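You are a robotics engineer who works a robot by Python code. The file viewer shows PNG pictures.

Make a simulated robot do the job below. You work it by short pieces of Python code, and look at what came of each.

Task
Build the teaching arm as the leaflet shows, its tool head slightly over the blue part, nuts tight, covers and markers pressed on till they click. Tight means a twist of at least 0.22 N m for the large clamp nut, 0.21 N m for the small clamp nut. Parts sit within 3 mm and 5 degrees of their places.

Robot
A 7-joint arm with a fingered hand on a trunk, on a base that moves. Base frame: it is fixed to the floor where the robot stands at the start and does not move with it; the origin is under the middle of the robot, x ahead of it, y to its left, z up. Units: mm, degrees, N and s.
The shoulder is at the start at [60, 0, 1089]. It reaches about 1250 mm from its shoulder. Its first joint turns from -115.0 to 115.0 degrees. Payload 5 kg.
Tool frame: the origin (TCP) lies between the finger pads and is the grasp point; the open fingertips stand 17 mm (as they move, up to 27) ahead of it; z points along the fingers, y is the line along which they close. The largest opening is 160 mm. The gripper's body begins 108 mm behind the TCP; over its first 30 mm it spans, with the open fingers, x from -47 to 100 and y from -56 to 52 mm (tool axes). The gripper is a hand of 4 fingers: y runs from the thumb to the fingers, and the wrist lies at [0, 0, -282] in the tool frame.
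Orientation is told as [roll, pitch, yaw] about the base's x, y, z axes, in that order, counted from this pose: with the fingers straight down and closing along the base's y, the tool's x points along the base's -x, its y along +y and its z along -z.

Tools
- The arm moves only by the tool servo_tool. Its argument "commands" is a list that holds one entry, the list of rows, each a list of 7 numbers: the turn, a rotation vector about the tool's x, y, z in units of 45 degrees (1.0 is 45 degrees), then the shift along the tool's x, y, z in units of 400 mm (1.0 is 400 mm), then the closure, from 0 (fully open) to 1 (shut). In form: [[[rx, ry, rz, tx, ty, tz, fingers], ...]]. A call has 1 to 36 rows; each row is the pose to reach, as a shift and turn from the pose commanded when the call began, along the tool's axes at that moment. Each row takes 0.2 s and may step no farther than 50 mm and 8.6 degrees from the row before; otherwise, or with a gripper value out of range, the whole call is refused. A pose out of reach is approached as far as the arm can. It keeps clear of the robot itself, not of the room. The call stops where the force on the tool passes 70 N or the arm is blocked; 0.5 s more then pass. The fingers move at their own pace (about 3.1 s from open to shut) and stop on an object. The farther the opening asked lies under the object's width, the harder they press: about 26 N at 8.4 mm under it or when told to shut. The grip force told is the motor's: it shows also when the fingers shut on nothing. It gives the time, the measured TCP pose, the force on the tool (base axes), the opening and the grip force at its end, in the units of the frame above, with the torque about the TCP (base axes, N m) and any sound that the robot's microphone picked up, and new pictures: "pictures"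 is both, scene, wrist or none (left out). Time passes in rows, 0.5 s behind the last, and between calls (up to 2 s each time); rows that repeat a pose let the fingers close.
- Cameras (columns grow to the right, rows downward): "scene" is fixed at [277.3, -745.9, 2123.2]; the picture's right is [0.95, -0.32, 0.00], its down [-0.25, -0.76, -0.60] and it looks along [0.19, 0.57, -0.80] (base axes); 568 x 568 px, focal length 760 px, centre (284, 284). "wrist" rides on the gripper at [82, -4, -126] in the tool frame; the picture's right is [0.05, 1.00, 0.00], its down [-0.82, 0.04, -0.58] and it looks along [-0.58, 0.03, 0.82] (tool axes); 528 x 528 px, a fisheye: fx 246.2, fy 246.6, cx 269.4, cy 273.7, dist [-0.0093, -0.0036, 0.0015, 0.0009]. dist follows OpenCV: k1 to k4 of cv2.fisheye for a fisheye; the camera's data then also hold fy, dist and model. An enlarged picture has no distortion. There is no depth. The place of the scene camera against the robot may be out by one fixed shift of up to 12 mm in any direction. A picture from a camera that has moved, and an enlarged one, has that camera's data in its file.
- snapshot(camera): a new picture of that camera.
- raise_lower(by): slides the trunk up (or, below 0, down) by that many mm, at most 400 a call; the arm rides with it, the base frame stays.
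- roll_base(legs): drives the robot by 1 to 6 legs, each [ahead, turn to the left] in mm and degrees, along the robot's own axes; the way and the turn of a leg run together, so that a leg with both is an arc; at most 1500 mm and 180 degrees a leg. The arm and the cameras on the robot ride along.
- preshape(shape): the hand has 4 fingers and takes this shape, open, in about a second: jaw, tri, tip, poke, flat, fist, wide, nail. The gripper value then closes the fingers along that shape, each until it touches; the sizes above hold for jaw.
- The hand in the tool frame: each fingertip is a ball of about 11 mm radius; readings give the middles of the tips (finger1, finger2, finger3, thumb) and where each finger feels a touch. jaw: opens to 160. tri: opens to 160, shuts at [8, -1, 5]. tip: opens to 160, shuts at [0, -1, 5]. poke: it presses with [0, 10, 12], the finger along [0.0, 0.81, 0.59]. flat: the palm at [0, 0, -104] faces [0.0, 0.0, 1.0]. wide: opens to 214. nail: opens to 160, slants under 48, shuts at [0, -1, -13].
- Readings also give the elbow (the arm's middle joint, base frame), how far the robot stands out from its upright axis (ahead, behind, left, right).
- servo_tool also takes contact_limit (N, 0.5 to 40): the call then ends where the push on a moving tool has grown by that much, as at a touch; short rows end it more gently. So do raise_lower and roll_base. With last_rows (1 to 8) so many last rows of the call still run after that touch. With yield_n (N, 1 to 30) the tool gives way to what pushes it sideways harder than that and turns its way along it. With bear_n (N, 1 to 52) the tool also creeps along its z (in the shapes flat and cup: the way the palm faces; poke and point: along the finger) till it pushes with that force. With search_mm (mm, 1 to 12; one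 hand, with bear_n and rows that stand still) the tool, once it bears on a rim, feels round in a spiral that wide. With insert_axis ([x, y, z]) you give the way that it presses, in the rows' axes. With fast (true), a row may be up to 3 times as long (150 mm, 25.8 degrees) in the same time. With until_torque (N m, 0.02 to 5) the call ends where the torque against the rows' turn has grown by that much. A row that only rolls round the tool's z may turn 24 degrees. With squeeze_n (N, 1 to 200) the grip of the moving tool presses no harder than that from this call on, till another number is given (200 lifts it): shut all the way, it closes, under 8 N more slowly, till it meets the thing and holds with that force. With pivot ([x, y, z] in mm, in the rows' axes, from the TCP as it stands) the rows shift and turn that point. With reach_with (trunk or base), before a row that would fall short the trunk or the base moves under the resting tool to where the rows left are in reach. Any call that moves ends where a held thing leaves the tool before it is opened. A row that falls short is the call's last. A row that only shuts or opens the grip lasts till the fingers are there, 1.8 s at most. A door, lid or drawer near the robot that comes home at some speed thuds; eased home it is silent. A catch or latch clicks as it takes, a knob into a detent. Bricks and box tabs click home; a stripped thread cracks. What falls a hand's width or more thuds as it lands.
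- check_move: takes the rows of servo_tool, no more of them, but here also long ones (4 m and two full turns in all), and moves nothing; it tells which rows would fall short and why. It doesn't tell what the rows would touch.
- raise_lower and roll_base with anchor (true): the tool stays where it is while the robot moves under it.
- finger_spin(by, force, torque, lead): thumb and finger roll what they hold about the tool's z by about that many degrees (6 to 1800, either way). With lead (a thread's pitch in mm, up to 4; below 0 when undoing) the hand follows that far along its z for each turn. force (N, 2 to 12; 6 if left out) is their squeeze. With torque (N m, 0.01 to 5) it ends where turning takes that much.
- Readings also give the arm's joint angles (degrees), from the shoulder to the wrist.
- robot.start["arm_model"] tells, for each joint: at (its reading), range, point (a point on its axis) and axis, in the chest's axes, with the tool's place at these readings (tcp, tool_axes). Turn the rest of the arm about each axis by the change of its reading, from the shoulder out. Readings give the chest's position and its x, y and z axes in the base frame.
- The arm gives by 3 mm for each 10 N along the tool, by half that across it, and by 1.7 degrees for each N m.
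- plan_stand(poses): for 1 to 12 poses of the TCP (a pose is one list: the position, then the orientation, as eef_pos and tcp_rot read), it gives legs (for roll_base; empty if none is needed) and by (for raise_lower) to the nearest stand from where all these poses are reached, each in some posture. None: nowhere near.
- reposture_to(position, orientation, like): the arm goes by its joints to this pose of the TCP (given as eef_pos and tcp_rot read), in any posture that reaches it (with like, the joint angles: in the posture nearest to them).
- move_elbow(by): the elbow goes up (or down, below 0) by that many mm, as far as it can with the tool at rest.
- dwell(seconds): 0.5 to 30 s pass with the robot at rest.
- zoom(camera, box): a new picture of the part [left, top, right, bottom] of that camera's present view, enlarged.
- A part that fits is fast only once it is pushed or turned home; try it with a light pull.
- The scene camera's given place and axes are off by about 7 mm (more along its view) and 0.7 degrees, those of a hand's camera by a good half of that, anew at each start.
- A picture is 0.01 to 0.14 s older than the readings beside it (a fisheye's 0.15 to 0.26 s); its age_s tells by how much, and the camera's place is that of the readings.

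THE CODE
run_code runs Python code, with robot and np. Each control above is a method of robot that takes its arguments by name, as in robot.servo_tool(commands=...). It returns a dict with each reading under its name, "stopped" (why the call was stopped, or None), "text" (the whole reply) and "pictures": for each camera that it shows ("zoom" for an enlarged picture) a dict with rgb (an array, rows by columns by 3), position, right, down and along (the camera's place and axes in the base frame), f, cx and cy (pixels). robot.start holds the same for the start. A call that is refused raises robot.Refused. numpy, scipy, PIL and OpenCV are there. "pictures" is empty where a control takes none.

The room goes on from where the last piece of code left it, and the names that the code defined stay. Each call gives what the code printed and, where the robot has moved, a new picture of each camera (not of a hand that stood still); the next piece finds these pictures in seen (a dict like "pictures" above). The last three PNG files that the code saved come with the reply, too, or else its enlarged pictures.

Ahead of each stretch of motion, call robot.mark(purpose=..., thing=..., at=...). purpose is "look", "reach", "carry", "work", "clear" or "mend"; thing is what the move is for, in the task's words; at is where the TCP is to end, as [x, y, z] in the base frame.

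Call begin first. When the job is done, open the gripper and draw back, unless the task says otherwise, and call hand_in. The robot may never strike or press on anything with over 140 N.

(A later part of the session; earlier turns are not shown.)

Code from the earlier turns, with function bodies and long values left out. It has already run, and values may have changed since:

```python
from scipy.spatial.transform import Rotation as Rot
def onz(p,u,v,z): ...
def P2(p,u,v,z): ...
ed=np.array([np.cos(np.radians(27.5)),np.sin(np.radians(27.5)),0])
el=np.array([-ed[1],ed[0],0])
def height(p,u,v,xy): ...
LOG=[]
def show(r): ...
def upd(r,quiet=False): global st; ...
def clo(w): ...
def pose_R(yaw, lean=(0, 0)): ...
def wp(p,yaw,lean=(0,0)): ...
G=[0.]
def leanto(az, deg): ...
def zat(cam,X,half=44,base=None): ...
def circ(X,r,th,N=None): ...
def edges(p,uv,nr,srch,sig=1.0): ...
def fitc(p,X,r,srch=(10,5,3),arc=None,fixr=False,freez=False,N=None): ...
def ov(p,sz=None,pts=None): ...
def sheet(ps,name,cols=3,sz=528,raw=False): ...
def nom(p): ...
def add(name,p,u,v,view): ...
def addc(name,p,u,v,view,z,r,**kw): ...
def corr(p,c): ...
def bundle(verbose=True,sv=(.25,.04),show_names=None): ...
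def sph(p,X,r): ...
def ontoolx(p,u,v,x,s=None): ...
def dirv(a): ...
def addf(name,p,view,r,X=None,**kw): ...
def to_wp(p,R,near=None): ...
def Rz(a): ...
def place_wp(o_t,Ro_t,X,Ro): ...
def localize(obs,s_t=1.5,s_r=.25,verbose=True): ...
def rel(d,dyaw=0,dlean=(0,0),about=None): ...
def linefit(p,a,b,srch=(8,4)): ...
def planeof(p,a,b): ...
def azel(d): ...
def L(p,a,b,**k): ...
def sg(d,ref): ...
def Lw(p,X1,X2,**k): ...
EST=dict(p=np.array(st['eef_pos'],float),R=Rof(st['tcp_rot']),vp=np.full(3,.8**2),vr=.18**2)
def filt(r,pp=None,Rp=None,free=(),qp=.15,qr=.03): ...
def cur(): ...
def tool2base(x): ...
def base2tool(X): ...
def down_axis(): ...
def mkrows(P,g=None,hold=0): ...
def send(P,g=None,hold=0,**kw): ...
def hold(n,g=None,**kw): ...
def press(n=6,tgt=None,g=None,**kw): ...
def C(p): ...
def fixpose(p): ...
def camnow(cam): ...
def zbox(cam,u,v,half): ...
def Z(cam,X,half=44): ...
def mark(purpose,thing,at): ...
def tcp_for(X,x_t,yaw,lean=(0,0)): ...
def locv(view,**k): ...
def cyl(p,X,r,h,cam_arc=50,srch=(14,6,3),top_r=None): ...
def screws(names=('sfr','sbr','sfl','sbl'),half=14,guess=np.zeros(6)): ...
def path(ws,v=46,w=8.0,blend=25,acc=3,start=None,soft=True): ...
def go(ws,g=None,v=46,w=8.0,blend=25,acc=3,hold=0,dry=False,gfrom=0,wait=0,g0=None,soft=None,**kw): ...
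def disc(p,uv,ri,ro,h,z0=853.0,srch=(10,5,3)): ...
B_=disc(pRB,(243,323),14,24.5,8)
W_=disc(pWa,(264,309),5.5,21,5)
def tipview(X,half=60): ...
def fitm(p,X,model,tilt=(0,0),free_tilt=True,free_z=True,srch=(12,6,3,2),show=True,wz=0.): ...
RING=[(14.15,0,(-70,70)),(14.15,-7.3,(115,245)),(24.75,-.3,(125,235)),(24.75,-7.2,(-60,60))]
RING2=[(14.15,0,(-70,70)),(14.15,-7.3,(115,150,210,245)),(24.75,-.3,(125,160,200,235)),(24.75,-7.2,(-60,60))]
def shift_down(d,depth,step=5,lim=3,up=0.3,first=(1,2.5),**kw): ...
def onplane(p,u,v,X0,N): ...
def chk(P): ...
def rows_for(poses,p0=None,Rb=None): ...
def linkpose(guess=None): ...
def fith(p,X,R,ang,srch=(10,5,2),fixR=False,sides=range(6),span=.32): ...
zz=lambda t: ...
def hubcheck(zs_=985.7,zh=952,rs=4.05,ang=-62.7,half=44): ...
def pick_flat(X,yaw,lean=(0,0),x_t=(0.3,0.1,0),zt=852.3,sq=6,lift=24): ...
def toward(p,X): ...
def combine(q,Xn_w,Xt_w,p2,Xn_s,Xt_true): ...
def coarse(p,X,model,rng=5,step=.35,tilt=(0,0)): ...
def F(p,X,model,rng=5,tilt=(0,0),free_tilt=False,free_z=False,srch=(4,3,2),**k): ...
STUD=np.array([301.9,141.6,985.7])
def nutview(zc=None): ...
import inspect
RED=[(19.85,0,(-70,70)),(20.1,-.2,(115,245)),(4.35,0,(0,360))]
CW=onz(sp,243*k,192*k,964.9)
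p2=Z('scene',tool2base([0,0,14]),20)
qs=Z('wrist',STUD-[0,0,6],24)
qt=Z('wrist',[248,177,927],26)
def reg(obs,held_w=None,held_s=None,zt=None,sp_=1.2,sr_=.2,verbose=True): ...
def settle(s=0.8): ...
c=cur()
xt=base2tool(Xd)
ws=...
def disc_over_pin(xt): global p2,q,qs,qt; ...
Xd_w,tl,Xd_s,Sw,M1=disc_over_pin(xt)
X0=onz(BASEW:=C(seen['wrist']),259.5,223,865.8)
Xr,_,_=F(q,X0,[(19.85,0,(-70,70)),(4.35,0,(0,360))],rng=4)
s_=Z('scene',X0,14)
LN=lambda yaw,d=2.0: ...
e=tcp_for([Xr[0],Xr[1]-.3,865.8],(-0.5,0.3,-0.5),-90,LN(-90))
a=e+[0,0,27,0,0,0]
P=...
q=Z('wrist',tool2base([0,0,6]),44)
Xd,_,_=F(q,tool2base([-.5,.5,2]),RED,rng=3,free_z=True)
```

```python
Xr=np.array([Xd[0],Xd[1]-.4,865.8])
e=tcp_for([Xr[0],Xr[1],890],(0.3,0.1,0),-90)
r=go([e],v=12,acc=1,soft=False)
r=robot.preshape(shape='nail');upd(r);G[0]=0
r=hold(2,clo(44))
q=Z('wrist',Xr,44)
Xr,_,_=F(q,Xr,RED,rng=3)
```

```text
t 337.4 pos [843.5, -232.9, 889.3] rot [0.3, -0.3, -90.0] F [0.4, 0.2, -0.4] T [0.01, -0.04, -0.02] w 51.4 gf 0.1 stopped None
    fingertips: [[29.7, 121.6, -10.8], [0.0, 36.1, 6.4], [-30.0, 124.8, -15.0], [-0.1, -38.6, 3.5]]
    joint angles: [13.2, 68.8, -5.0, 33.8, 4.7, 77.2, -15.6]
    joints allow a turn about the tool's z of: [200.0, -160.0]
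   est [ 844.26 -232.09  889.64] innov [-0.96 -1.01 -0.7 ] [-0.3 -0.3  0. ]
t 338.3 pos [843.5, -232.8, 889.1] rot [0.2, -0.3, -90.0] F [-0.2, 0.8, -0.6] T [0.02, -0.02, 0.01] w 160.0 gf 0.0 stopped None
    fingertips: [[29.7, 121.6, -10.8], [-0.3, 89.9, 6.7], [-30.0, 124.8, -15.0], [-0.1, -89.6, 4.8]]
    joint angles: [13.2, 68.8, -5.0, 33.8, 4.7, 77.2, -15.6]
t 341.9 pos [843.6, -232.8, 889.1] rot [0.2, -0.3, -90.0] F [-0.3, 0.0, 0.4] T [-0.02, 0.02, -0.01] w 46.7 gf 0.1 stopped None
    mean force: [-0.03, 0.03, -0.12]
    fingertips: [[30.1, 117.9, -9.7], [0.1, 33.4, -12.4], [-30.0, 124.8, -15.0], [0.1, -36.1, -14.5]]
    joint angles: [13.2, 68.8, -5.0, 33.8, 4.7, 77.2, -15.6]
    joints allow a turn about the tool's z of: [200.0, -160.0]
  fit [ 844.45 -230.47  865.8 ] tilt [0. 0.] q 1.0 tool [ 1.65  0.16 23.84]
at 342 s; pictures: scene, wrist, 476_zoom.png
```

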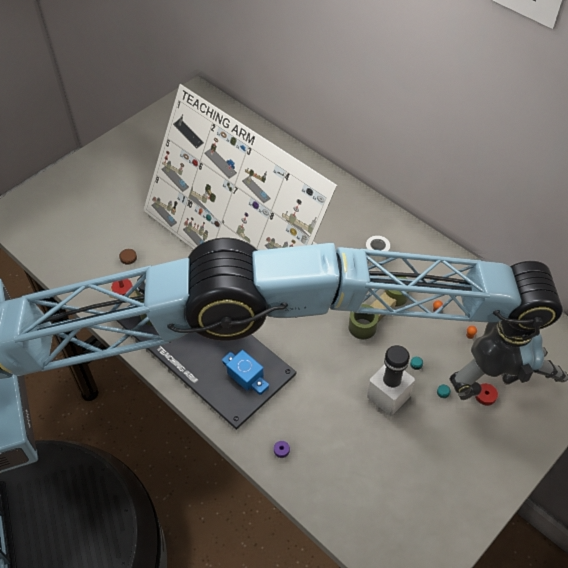

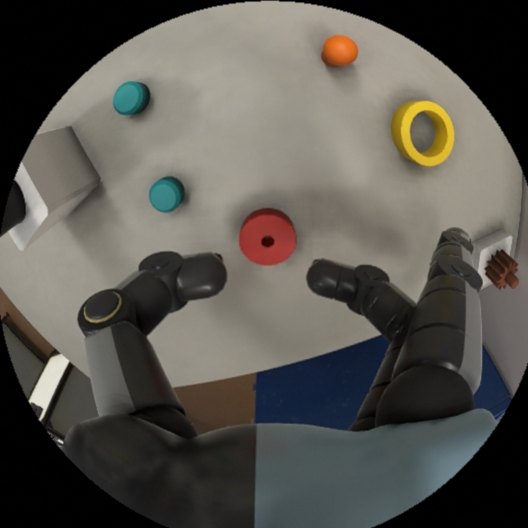

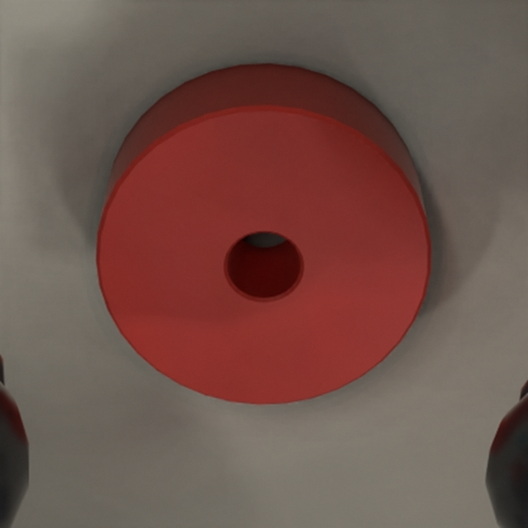

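```python
r=pick_flat([Xr[0],Xr[1]-.3],-90,(0,0),(0.3,-0.3,0),sq=8)
q=Z('wrist',tool2base([0,0,-10]),50)
print(cur())
Xd,tl,_=F(q,tool2base([.3,-.3,-15]),RED,rng=3,free_z=True,free_tilt=True)
```

```text
t 344.8 pos [845.2, -230.9, 849.0] rot [0.2, -0.3, -90.0] F [1.0, 0.1, 0.4] T [0.02, -0.05, 0.0] w 43.2 gf 0.1 stopped stopped in row 11: the force on the tool changed by as much as was asked; the commanded pose now lies on the row's line, as far along as the tool got
    fingertips: [[30.0, 124.3, -14.8], [0.1, 33.4, -12.4], [-30.0, 124.8, -15.0], [0.0, -35.2, -13.7]]
    touch: [-, [3.7, 27.0, -1.4], -, -]
    joint angles: [13.1, 70.8, -4.9, 34.8, 4.6, 74.2, -15.5]
    joints allow a turn about the tool's z of: [200.0, -160.0]
    stopped in row 11: the force on the tool changed by as much as was asked; the commanded pose now lies on the row's line, as far along as the tool got
   est [ 844.84 -231.03  849.  ] innov [ 0.45  0.17 -0.  ] [-0.3 -0.2  0. ]
t 346.0 pos [845.0, -231.5, 848.1] rot [0.2, -0.3, -90.0] F [0.5, -0.4, 2.6] T [0.01, -0.12, -0.02] w 36.2 gf 7.7 stopped None
    mean force: [0.13, 0.02, 1.93]
    fingertips: [[29.5, 119.5, -10.8], [0.3, 27.2, -11.7], [-30.3, 119.7, -10.5], [-0.1, -29.7, -13.6]]
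    touch: [[29.7, 119.4, -1.6], [2.3, 18.8, -12.0], [-30.1, 120.1, -1.3], [-0.6, -23.4, -11.0]]
    joint angles: [13.1, 70.8, -4.9, 35.0, 4.6, 74.1, -15.5]
    joints allow a turn about the tool's z of: [200.0, -160.0]
   est [ 844.87 -231.12  848.1 ] innov [ 0.16 -0.47 -0.9 ] [-0.25 -0.17  0.  ]
[ 844.8 -231.   848.1  -90.    -0.1   -0. ]
  fit [ 845.26 -231.59  865.89] tilt [0.57 0.21] q 1.0 tool [ -0.57   0.43 -17.79]
at 346 s; pictures: scene, wrist, 480_zoom.png
```

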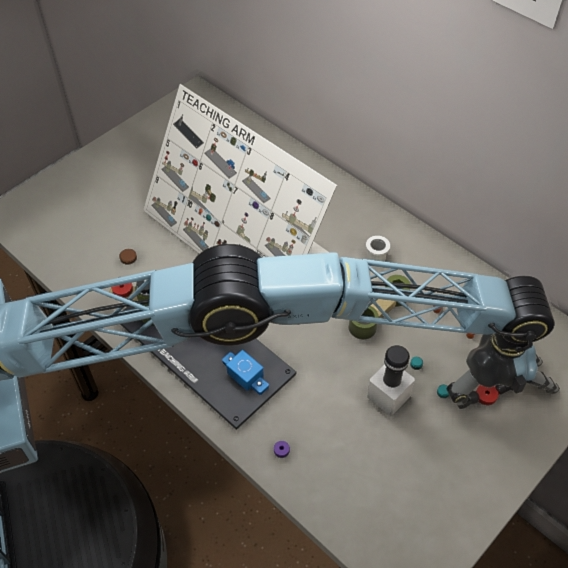

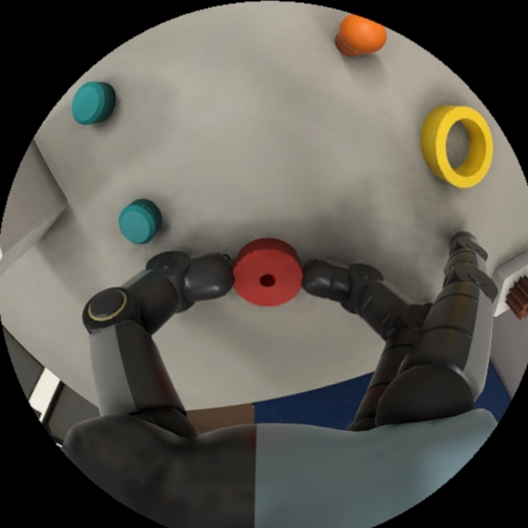

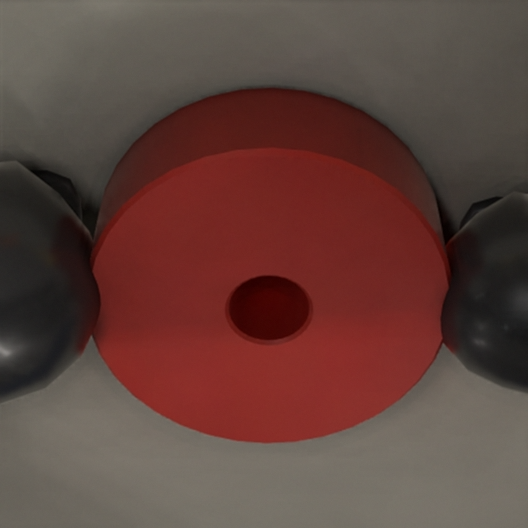

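```python
c=cur();xt=base2tool(Xd)
e=tcp_for([CW[0],CW[1]+1,CW[2]+8+13.5],xt,-45)
mark('carry','second red disc',[e[0],e[1],936])
L=[c+[0,0,z,0,0,0] for z in (6,14,24)]
ws=[c+[0,0,90,0,0,0],wp([825,-220,1005],-89),wp([700,-140,1066],-80),wp([385,68,1076],-52),wp([e[0]+6,e[1]-5,1036],-45),wp([e[0],e[1],995],-45),e]
P=np.vstack([L,path(ws,blend=16,start=L[-1])])
r=send(P)
if not r['stopped']:
    settle(.9)
    Xd_w,tl,Xd_s,Sw,M1=disc_over_pin(xt)
    x=reg([(qs,Sw,STUD,.2),(qs,M1,[349.9,109.6,946.5],.4)],(q,Xd_w),(p2,Xd_s))
    sheet([q,p2,qs],'z1.png',3)
```

```text
t 351.9 pos [253.5, 173.8, 968.2] rot [0.1, 0.3, -44.9] F [-0.1, 0.3, -1.2] T [-0.01, 0.02, 0.0] w 33.3 gf 7.8 stopped None
    fingertips: [[29.9, 95.5, 3.3], [0.3, 27.2, -11.7], [-30.0, 95.0, 4.0], [0.0, -29.4, -13.7]]
    touch: [-, [1.1, 19.6, -12.8], -, [-1.8, -19.5, -13.9]]
    joint angles: [-10.7, 0.7, 17.2, 141.5, 0.2, 37.9, -17.1]
    joints allow a turn about the tool's z of: [180.0, -150.0]
   est [253.79 173.72 968.3 ] innov [-0.99  0.28 -0.41] [0.28 0.14 0.1 ]
   est [253.71 173.8  968.03] innov [-0.19  0.18 -0.6 ] [ 0.22  0.01 -0.05]
  fit [254.52 173.96 986.1 ] tilt [0.22 0.79] q 0.87 tool [ -0.4    0.72 -18.07]
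  fit [254.1  170.85 986.1 ] tilt [0. 0.] q 0.96 tool [ -2.3   -1.78 -18.08]
  fit [303.81 142.11 985.7 ] tilt [0. 0.] q 1.0 tool [-57.78  13.02 -17.84]
  fit [353.06 109.24 946.5 ] tilt [0. 0.] q 0.98 tool [-115.98   24.5    21.19]
  pose corr [-0.83 -1.31 -1.07  0.11  0.14 -0.03] held [254.08 172.29 984.39] +- [0.18 0.24 0.31] chi2 5.8
  res [0.6 1.3 0.1 0.1]
at 353 s; pictures: scene, wrist, z1.png
```

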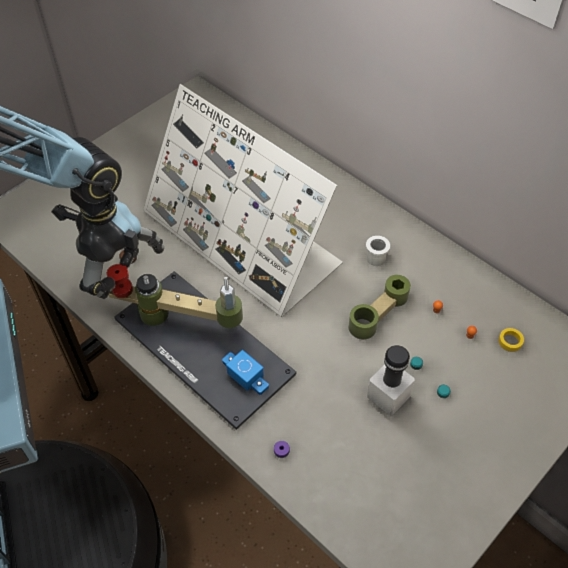

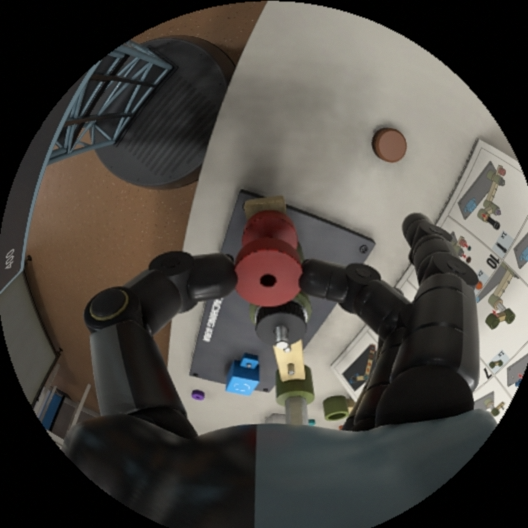

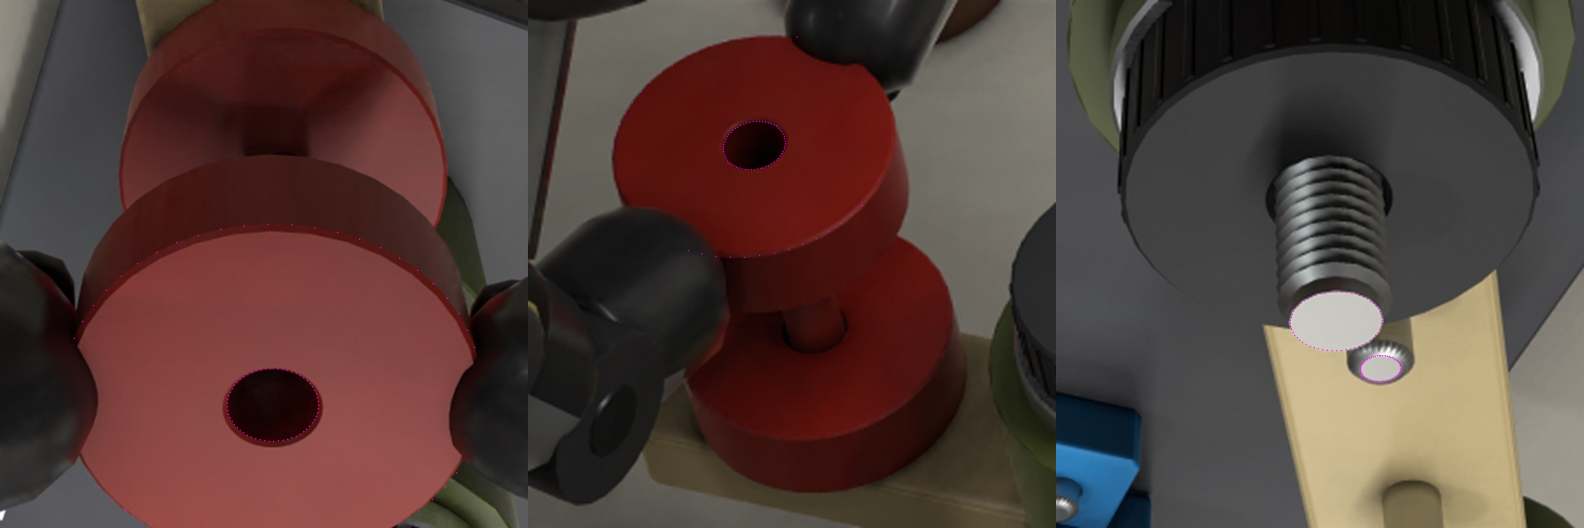

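```python
r=shift_down([1.25,0.05],34,step=5,lim=3)
print(cur())
q=Z('wrist',tool2base([0,0,-12]),50);p2=Z('scene',[255,172,950],20)
```

```text
t 355.8 pos [256.0, 173.6, 936.4] rot [0.1, -0.1, -45.0] F [-0.5, 0.2, -1.2] T [-0.03, -0.01, 0.03] w 33.4 gf 8.2 stopped stopped in row 11: the force on the tool changed by as much as was asked; the commanded pose now lies on the row's line, as far along as the tool got
    fingertips: [[29.9, 95.5, 3.3], [0.3, 27.2, -11.7], [-30.0, 95.0, 4.0], [0.0, -29.4, -13.7]]
    touch: [-, [1.7, 18.6, -12.3], -, [-1.5, -19.7, -14.3]]
    joint angles: [-11.2, 4.5, 17.2, 143.1, -2.5, 32.4, -14.2]
    joints allow a turn about the tool's z of: [190.0, -160.0]
    stopped in row 11: the force on the tool changed by as much as was asked; the commanded pose now lies on the row's line, as far along as the tool got
   est [255.29 173.77 936.4 ] innov [ 1.04 -0.25 -0.  ] [-0.2  -0.21 -0.03]
[255.3 173.8 936.4 -45.    0.1   0. ]
at 356 s; pictures: scene, wrist, 489_zoom.png, 490_zoom.png
```

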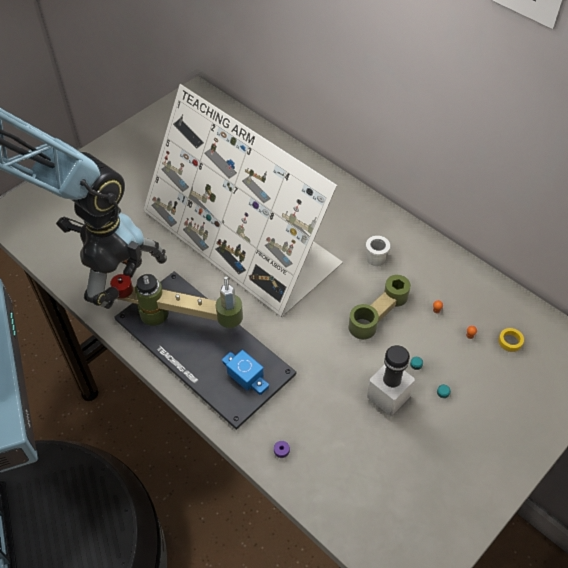

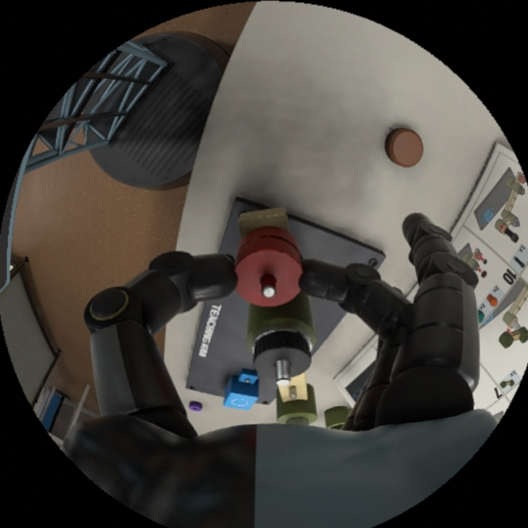

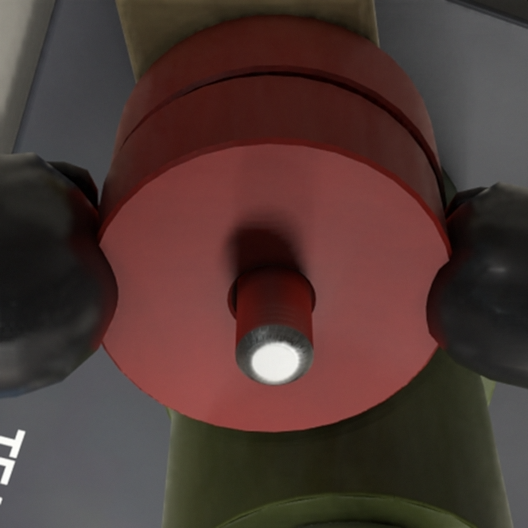

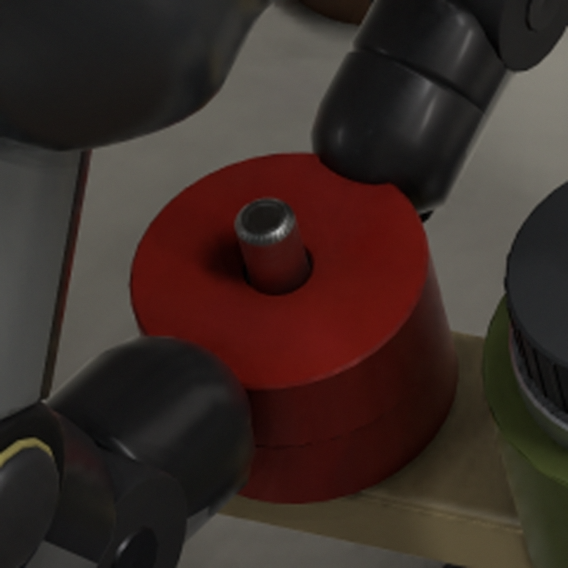

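```python
c=cur()
hz=C(zbox('scene',105,215,75))
mark('clear','second red disc',c+[0,0,50,0,0,0])
r=hold(1,clo(47))
def DL(d,l,z): return np.array([d*ed[0]+l*el[0],d*ed[1]+l*el[1],z])
print(B_,W_,ed,el)
lnB=np.array(leanto(133,6))+np.array(leanto(223,1.3))
mark('reach','orange ring',[495,572,849])
ws=[c+[0,0,60,0,0,0],wp(DL(400,240,1005),-46,lnB*.4),wp(DL(490,320,990),-47,lnB),wp(DL(650,322,945),-47,lnB)]
P=go(ws,g=clo(55),blend=18,dry=True);print(np.round(np.c_[P[:,:3]@np.r_[ed[:2],0],P[:,:3]@np.r_[el[:2],0],P[:,2:]],0))
```

```text
t 357.3 pos [256.0, 173.7, 936.3] rot [0.1, -0.1, -45.0] F [0.4, 0.5, -1.0] T [0.01, -0.01, -0.01] w 48.5 gf 0.1 stopped None
    mean force: [-0.2, 0.35, 0.03]
    fingertips: [[30.6, 124.8, -13.4], [0.4, 33.4, -11.8], [-29.5, 123.4, -13.5], [0.0, -36.2, -14.3]]
    joint angles: [-11.2, 4.5, 17.2, 143.1, -2.5, 32.4, -14.2]
    joints allow a turn about the tool's z of: [190.0, -160.0]
(array([495. , 572.3, 861. ]), np.float64(24.818222271481872)) (array([579. , 596.7, 858. ]), np.float64(20.819481843418867)) [0.9 0.5 0. ] [-0.5  0.9  0. ]
17 every row is in reach
[[ 307.   36.  952.  -45.    0.    0.]
 [ 308.   39.  982.  -45.    0.   -0.]
 [ 324.   75.  998.  -45.   -0.   -0.]
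 [ 343.  116. 1000.  -45.   -0.   -1.]
 [ 362.  158. 1002.  -46.   -1.   -1.]
 [ 382.  200. 1003.  -46.   -1.   -2.]
 [ 404.  240. 1004.  -46.   -1.   -2.]
 [ 436.  272.  999.  -46.   -2.   -3.]
 [ 470.  302.  993.  -47.   -3.   -4.]
 [ 510.  320.  984.  -47.   -3.   -5.]
 [ 554.  321.  972.  -47.   -4.   -5.]
 [ 599.  321.  959.  -47.   -4.   -5.]
 [ 627.  322.  951.  -47.   -4.   -5.]
 [ 643.  322.  947.  -47.   -4.   -5.]
 [ 648.  322.  945.  -47.   -4.   -5.]
 [ 650.  322.  945.  -47.   -4.   -5.]
 [ 650.  322.  945.  -47.   -4.   -5.]]
at 357 s; pictures: scene, wrist, 492_zoom.png
```

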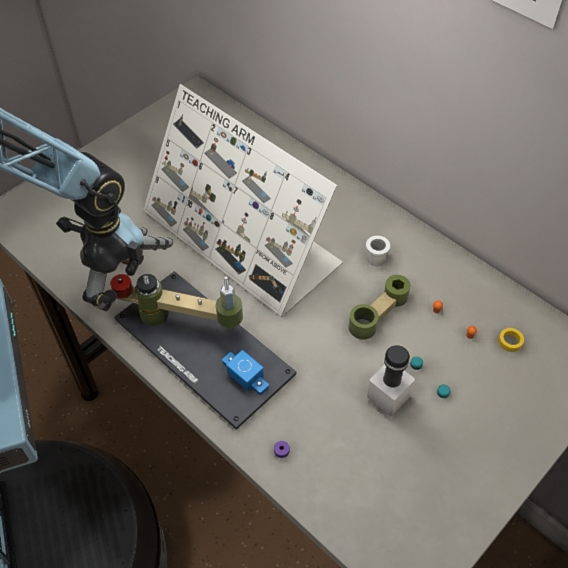

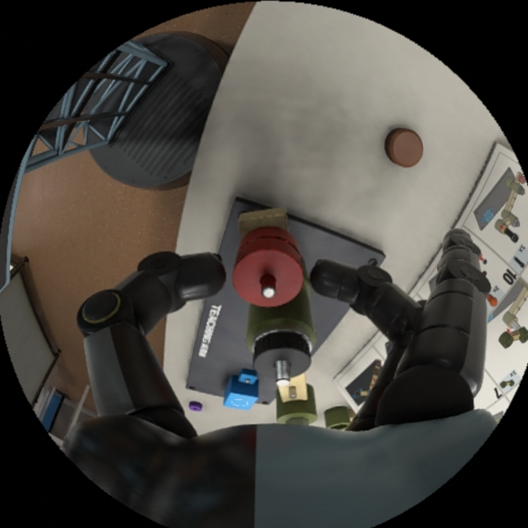

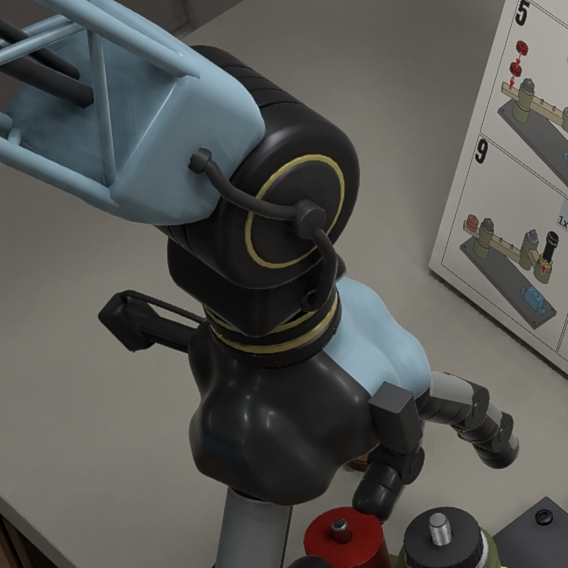

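```python
for L_ in LOG:
    if L_.get('shape')=='nail' and L_['t']<170: print(L_['t'],L_['eef_pos'],L_['tcp_rot'],L_['grip_width'],L_['grasp_force'],L_['fingertips'][1],L_['fingertips'][3],L_['fingertips'][0],L_.get('touch'))
r=send(P,clo(47));settle(.6)
```

```text
71.1 [675.5, 470.5, 966.1] [-0.2, -0.3, 26.9] 159.8 0.0 [-0.1, 90.8, 7.1] [0.6, -90.2, 4.7] [29.9, 121.1, -12.2] None
73.9 [673.3, 475.6, 883.8] [0.1, 0.2, 27.1] 60.6 0.1 [-1.0, 39.2, -1.8] [0.0, -41.8, -4.4] [30.2, 124.2, -15.5] None
75.9 [675.8, 478.2, 855.5] [0.0, 0.2, 27.1] 55.1 0.1 [-0.3, 38.0, -6.8] [0.0, -39.9, -8.2] [30.2, 124.2, -15.5] [None, None, None, [-3.6, -35.9, 5.8]]
78.0 [674.5, 479.2, 854.0] [1.1, 0.2, 27.0] 37.5 6.1 [-0.3, 28.8, -12.5] [0.2, -31.2, -14.1] [29.6, 109.9, -3.1] [[29.5, 110.3, 5.4], [5.5, 23.0, -2.0], [-30.5, 109.5, 6.4], [-6.6, -24.2, -1.7]]
80.1 [676.8, 477.0, 894.5] [0.0, 0.1, 26.9] 37.8 6.0 [-0.3, 28.8, -12.5] [0.2, -31.2, -14.1] [30.4, 99.5, 3.2] [None, [5.0, 23.2, -2.6], None, [-6.3, -23.3, -1.9]]
85.2 [304.4, 140.9, 967.3] [0.1, -0.1, 27.1] 37.1 5.9 [-0.3, 28.8, -12.5] [0.2, -31.2, -14.1] [30.4, 99.5, 3.2] [None, [4.1, 23.0, -2.3], None, [-4.8, -24.2, -2.0]]
86.7 [300.7, 141.3, 953.8] [0.1, -0.2, 27.1] 37.5 6.1 [-0.3, 28.8, -12.5] [0.3, -30.8, -14.0] [30.4, 99.5, 3.2] [None, [0.9, 22.6, -2.3], None, [-0.9, -22.8, -1.7]]
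90.2 [301.5, 143.2, 906.4] [0.1, -0.2, 27.1] 37.8 5.6 [-0.3, 28.8, -12.5] [0.3, -31.5, -13.4] [30.4, 99.5, 3.2] [None, [-0.3, 23.0, -1.8], None, [-0.6, -23.9, -2.2]]
93.3 [303.2, 141.8, 1026.7] [0.1, -0.2, 27.1] 48.4 0.1 [0.2, 33.6, -12.5] [-0.1, -36.1, -14.0] [29.3, 124.5, -14.4] None
122.5 [370.2, 99.2, 1059.1] [1.1, 0.0, -32.7] 160.1 0.1 [0.0, 89.2, 6.8] [-0.5, -90.9, 5.1] [30.2, 118.9, -10.2] None
126.7 [730.2, -292.1, 876.1] [-0.2, -0.1, -104.7] 42.3 0.1 [0.2, 32.6, -12.4] [-0.1, -34.8, -14.4] [30.0, 125.0, -14.6] None
127.2 [730.4, -292.2, 875.8] [-0.1, -0.1, -104.7] 42.3 0.0 [0.2, 32.6, -12.4] [-0.1, -34.8, -14.4] [30.0, 125.0, -14.6] None
129.6 [731.5, -293.2, 848.7] [-0.1, -0.1, -104.7] 42.6 0.1 [0.2, 32.6, -12.4] [-0.1, -34.8, -14.4] [30.0, 125.0, -14.6] [None, [1.2, 25.7, -1.0], None, None]
131.1 [730.7, -293.1, 849.6] [0.6, -0.2, -104.6] 33.0 5.2 [0.1, 26.3, -12.4] [-0.1, -28.1, -14.6] [29.7, 116.1, -7.9] [[29.5, 115.9, 0.7], [-2.2, 19.2, -5.7], [-29.4, 116.2, 1.9], [5.4, -20.4, -3.5]]
132.7 [731.1, -291.2, 873.6] [-0.1, -0.2, -104.9] 30.3 6.3 [-0.3, 24.9, -11.9] [-0.1, -28.1, -14.6] [29.9, 95.6, 4.1] [None, [-2.0, 18.5, -1.6], None, [1.5, -19.8, -2.0]]
137.8 [301.9, 137.6, 985.8] [0.2, -0.1, -60.3] 30.4 5.6 [-0.3, 24.9, -11.9] [-0.4, -27.9, -14.2] [29.9, 95.6, 4.1] [None, [-0.4, 19.2, -2.2], None, [0.4, -19.9, -2.5]]
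138.6 [302.0, 137.6, 985.8] [0.2, -0.1, -60.3] 30.4 5.9 [-0.3, 24.9, -11.9] [-0.4, -27.9, -14.2] [29.9, 95.6, 4.1] [None, [0.3, 19.5, -2.0], None, [0.5, -20.0, -2.4]]
142.8 [303.4, 143.1, 953.0] [0.1, -0.1, -60.3] 30.9 6.3 [0.5, 24.7, -13.0] [0.3, -28.9, -13.7] [29.6, 93.2, 4.6] [None, [0.2, 18.7, -3.0], None, [0.2, -20.7, -3.2]]
145.5 [302.4, 142.0, 1020.6] [0.2, -0.1, -60.3] 42.8 0.1 [0.6, 32.2, -12.4] [0.2, -34.5, -14.3] [29.5, 124.6, -14.5] None
t 360.9 pos [428.5, 585.9, 943.3] rot [1.2, -6.0, -47.1] F [0.1, 0.2, -0.7] T [0.02, 0.03, 0.02] w 48.5 gf 0.0 stopped None
    fingertips: [[30.1, 122.4, -12.7], [0.4, 33.4, -11.8], [-30.5, 121.3, -12.9], [0.0, -36.2, -14.3]]
    joint angles: [-38.1, 42.2, 21.4, 82.8, -23.8, 59.3, 24.3]
    joints allow a turn about the tool's z of: [200.0, -220.0]
   est [428.25 585.84 943.84] innov [ 0.63  0.15 -1.7 ] [-0.07  0.08 -0.04]
   est [428.38 585.83 943.57] innov [ 0.35 -0.04 -0.64] [-0.05  0.05 -0.03]
at 362 s; pictures: scene, wrist
```

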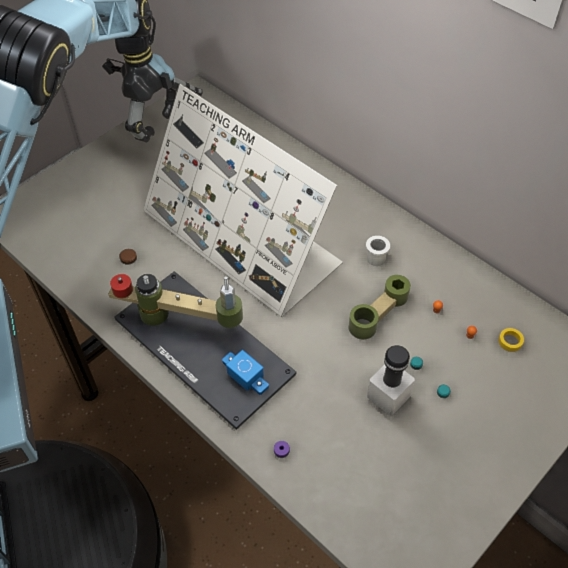

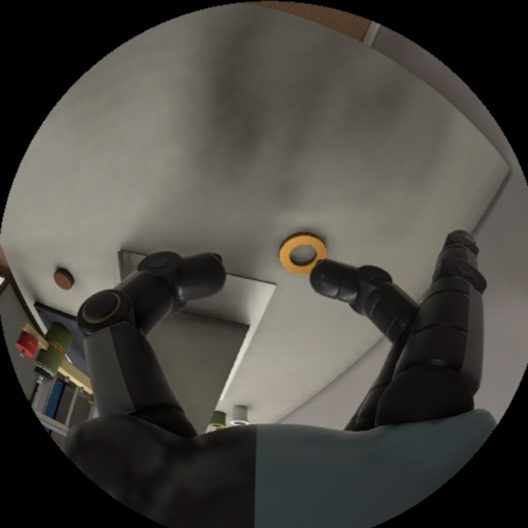

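```python
q=Z('wrist',[495,572.3,860],30)
Xr,_,_=F(q,[495,572.3,859.8],[(24.8,0,(-70,70)),(14.2,0,(-75,75)),(14.2,0,(110,250))],rng=5)
qf=C(zbox('wrist',235,325,90))
bw=C(seen['wrist'])
for uv in [(276,284),(119,250),(250,323),(222,400)]:
    X=onz(bw,*uv,855);print(uv,X,X@ed,X@el)
print(RING,RING2)
sheet([q,qf],'z1.png',2,sz=700)
```

```text
fit [497.51 571.37 859.8 ] tilt [0. 0.] q 0.7 tool [-48.59  38.82  90.21]
(276, 284) [507.9 520.1 855. ] 690.6758861596784 226.8603239135418
(119, 250) [341. 429. 855.] 500.56482661461644 223.07179135306453
(250, 323) [536.5 443.9 855. ] 680.8972504303046 146.03410135203893
(222, 400) [704.9 151.8 855. ] 695.3603396513228 -190.79470170371815
[(14.15, 0, (-70, 70)), (14.15, -7.3, (115, 245)), (24.75, -0.3, (125, 235)), (24.75, -7.2, (-60, 60))] [(14.15, 0, (-70, 70)), (14.15, -7.3, (115, 150, 210, 245)), (24.75, -0.3, (125, 160, 200, 235)), (24.75, -7.2, (-60, 60))]
at 362 s; pictures: z1.png
```

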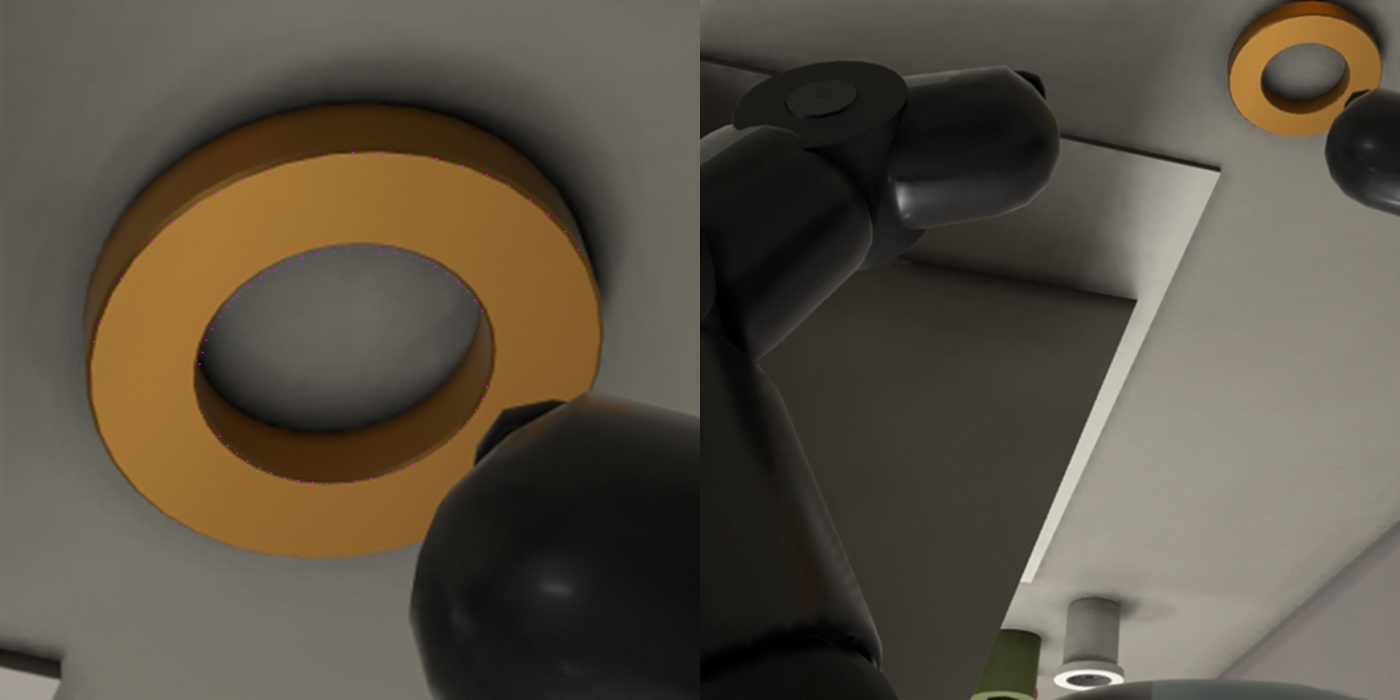

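```python
e=tcp_for([496.5,571.8,852.3+30],(0.3,0.1,-2),-47,lnB)
a=e.copy();a[:3]+=np.array([-8,14,22])
r=go([a,e],v=26,acc=2,blend=10);settle(.6)
q=Z('wrist',[496.5,571.8,860],46)
Xr,_,_=F(q,[496.5,571.8,859.7],RING,rng=4)
sheet([q],'z1.png',1)
```

```text
t 363.4 pos [496.5, 571.0, 880.0] rot [1.2, -6.0, -47.1] F [0.4, 0.1, -0.2] T [-0.05, 0.01, -0.02] w 48.5 gf 0.1 stopped None
    fingertips: [[30.1, 122.4, -12.7], [0.4, 33.4, -11.8], [-30.5, 121.3, -12.9], [0.0, -36.2, -14.3]]
    joint angles: [-35.4, 49.1, 19.5, 77.9, -25.1, 56.5, 20.1]
    joints allow a turn about the tool's z of: [200.0, -210.0]
   est [496.71 571.27 880.23] innov [-0.31 -0.39 -0.34] [-0.07  0.08 -0.04]
   est [496.65 571.22 880.14] innov [-0.21 -0.17 -0.33] [-0.05  0.06 -0.03]
  fit [496.53 572.85 859.7 ] tilt [0. 0.] q 0.85 tool [ 3.4   0.57 20.21]
at 364 s; pictures: scene, wrist, z1.png
```

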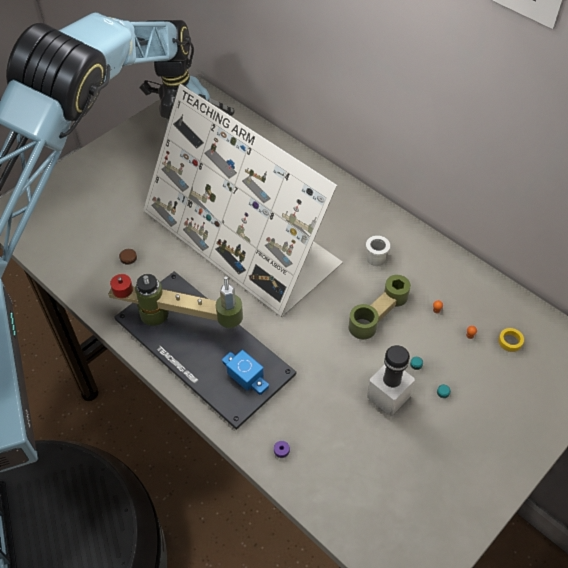

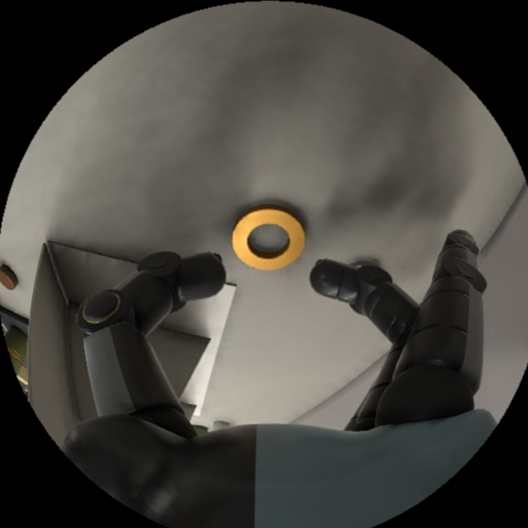

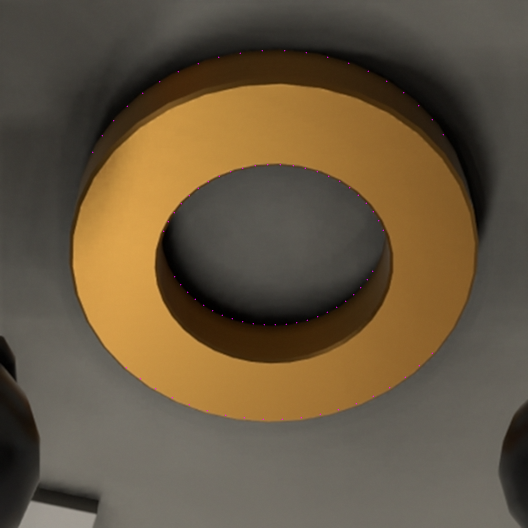

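```python
r=pick_flat([Xr[0],Xr[1]],-47,lnB,(0.5,0.0,-1),sq=6)
q=Z('wrist',tool2base([0,0,-5]),56)
print(cur())
Xd,tl,_=F(q,tool2base([.8,0,-9]),RING2,rng=3,free_z=True,free_tilt=True)
sheet([q],'z1.png',1)
```

```text
t 366.5 pos [497.6, 573.2, 851.0] rot [1.2, -6.0, -47.1] F [0.3, -0.4, 0.6] T [0.04, 0.03, 0.0] w 48.4 gf 0.2 stopped stopped in row 9: the force on the tool changed by as much as was asked; the commanded pose now lies on the row's line, as far along as the tool got
    fingertips: [[30.1, 122.4, -12.7], [0.4, 33.4, -11.8], [-30.5, 121.3, -12.9], [0.0, -36.2, -14.3]]
    touch: [-, -, -, [4.7, -26.9, -7.2]]
    joint angles: [-35.3, 51.4, 19.8, 78.0, -26.6, 54.6, 21.2]
    joints allow a turn about the tool's z of: [200.0, -210.0]
    stopped in row 9: the force on the tool changed by as much as was asked; the commanded pose now lies on the row's line, as far along as the tool got
   est [497.11 572.6  851.  ] innov [0.64 0.78 0.  ] [-0.07  0.08 -0.04]
t 367.9 pos [496.5, 573.2, 850.4] rot [1.6, -5.9, -47.1] F [0.8, 0.5, 3.3] T [0.17, -0.12, -0.02] w 41.1 gf 5.0 stopped None
    mean force: [0.11, 0.08, 2.23]
    fingertips: [[30.6, 118.2, -9.2], [-0.3, 30.2, -13.0], [-29.9, 114.3, -7.2], [-0.4, -34.6, -14.1]]
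    touch: [[30.9, 118.4, -0.3], [-0.5, 21.8, -7.1], -, [2.8, -26.0, -8.6]]
    joint angles: [-35.3, 51.3, 19.7, 78.1, -26.6, 54.3, 21.3]
    joints allow a turn about the tool's z of: [200.0, -210.0]
   est [496.98 572.73 850.4 ] innov [-0.61  0.6  -0.6 ] [ 0.29 -0.16  0.01]
[497.1 572.6 850.1 -47.   -3.5  -5. ]
  fit [495.98 572.44 860.92] tilt [-0.28 -0.25] q 0.97 tool [ -0.48  -0.7  -10.85]
at 368 s; pictures: scene, wrist, z1.png
```

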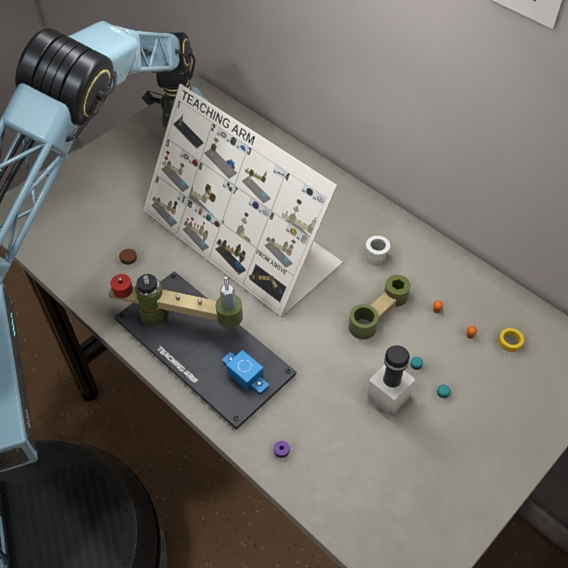

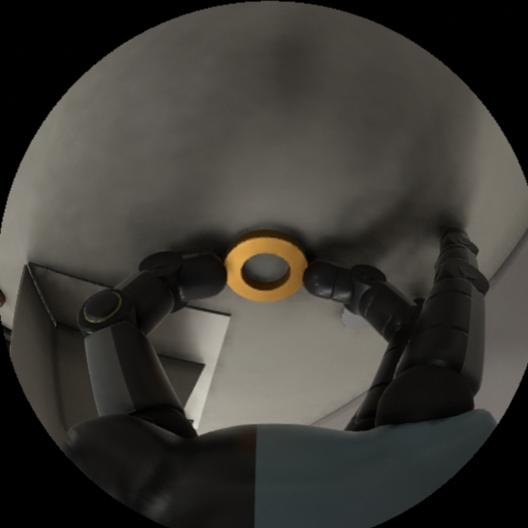

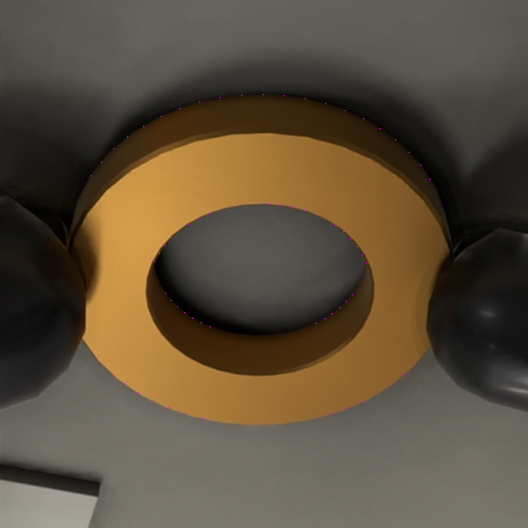

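```python
c=cur();mark('carry','orange ring',[435.6,55,950])
r=send([c+[0,0,z,0,0,0] for z in (1.5,3,4.5,6,9,15,24)])
q=Z('wrist',tool2base([0,0,-5]),56)
Xd,tl,_=F(q,tool2base([.8,0,-8]),RING2,rng=3,free_z=True,free_tilt=True)
sheet([q],'z1.png',1)
```

```text
t 369.7 pos [495.5, 572.2, 872.5] rot [1.4, -5.9, -47.1] F [0.2, -0.2, -0.1] T [-0.02, -0.02, -0.04] w 37.4 gf 6.0 stopped None
    fingertips: [[29.5, 102.7, 2.8], [0.0, 28.7, -11.0], [-29.9, 94.6, 4.0], [-0.7, -34.0, -14.4]]
    touch: [-, [-5.2, 23.0, -0.6], -, [5.8, -24.5, -1.7]]
    joint angles: [-35.1, 49.8, 20.1, 77.9, -26.0, 56.1, 20.7]
    joints allow a turn about the tool's z of: [200.0, -210.0]
   est [496.79 572.52 873.29] innov [-1.61 -0.4  -1.6 ] [ 0.15 -0.02 -0.01]
  fit [495.87 572.77 880.65] tilt [-1.53 -0.36] q 0.98 tool [ 0.04 -0.33 -7.42]
at 370 s; pictures: scene, wrist, z1.png
```

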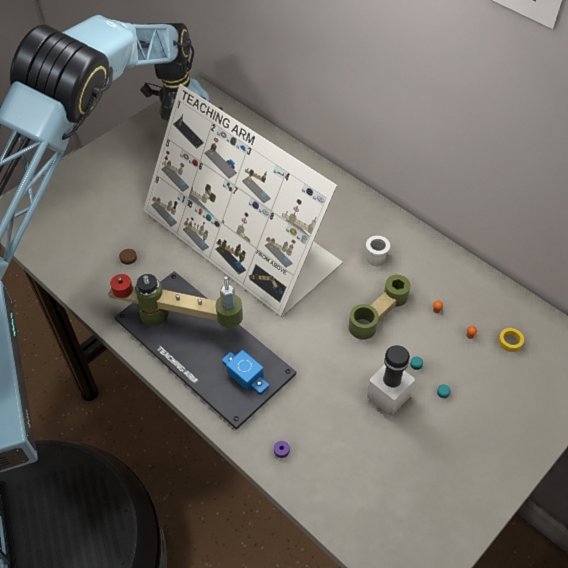

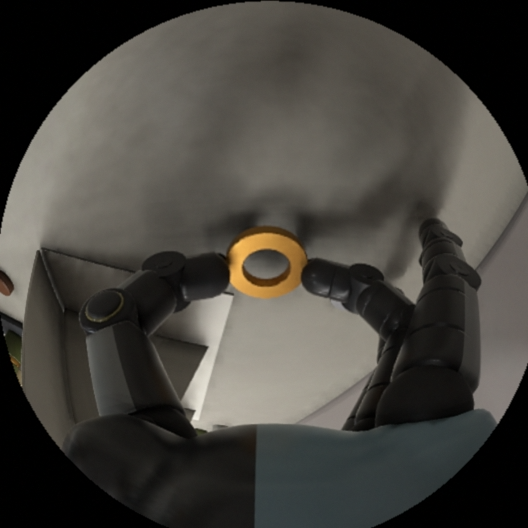

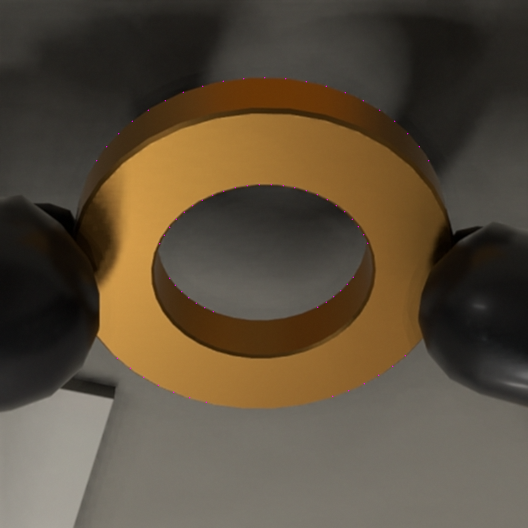

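```python
EL=np.array([435.6,55.0,1034.])
c=cur();xt=base2tool(Xd)
Rl=Rot.from_rotvec([-tl[0],-tl[1],0],degrees=True).as_matrix()@EST['R']   # attitude in which the ring is level
yE=-110
w_=to_wp(EST['p'],Rot.from_rotvec([0,0,yE-c[3]],degrees=True).as_matrix()@Rl);lnE=w_[4:]
e=tcp_for([EL[0],EL[1],1001+6+7.4],xt,w_[3],lnE)
def mix(t): 
    y=c[3]+(yE-c[3])*t;return (y,Rot.from_rotvec([0,0,y-c[3]],degrees=True).apply([c[4],c[5],0])[:2])
ws=[wp(DL(680,315,930),*mix(0)),wp(DL(490,320,1000),*mix(0)),wp(DL(410,225,1045),*mix(.2)),wp(DL(400,-60,1075),*mix(.85)),e+[0,0,66,0,0,0],e+[0,0,40,0,0,0],e]
P=go(ws,blend=13,v=42,dry=True);print(np.round(np.c_[P[:,:3]@ed,P[:,:3]@el,P[:,2:]],0));print(e,e[:3]@ed,e[:3]@el)
```

```text
25 every row is in reach
[[ 700.  285.  884.  -47.   -3.   -5.]
 [ 691.  299.  906.  -47.   -3.   -5.]
 [ 667.  315.  934.  -47.   -3.   -5.]
 [ 628.  316.  949.  -47.   -3.   -5.]
 [ 590.  317.  963.  -47.   -3.   -5.]
 [ 551.  318.  978.  -47.   -3.   -5.]
 [ 512.  319.  992.  -47.   -3.   -5.]
 [ 478.  305. 1007.  -49.   -4.   -5.]
 [ 453.  276. 1021.  -53.   -4.   -5.]
 [ 428.  246. 1035.  -57.   -4.   -4.]
 [ 410.  211. 1046.  -62.   -5.   -4.]
 [ 408.  170. 1051.  -67.   -5.   -3.]
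 [ 407.  129. 1055.  -73.   -5.   -3.]
 [ 405.   88. 1059.  -79.   -5.   -2.]
 [ 404.   47. 1064.  -85.   -6.   -2.]
 [ 402.    6. 1068.  -91.   -6.   -1.]
 [ 401.  -35. 1072.  -97.   -6.   -1.]
 [ 402.  -76. 1075. -102.   -6.   -0.]
 [ 407. -117. 1074. -106.   -5.   -0.]
 [ 412. -152. 1060. -110.   -5.   -0.]
 [ 412. -153. 1030. -110.   -5.   -0.]
 [ 412. -153. 1015. -110.   -5.   -0.]
 [ 412. -153. 1009. -110.   -5.   -0.]
 [ 412. -153. 1007. -110.   -5.   -0.]
 [ 412. -153. 1007. -110.   -5.   -0.]]
[ 435.9   54.2 1007.  -110.1   -5.    -0.4] 411.71573461389386 -153.22318662858336
at 370 s; pictures: scene, wrist
```

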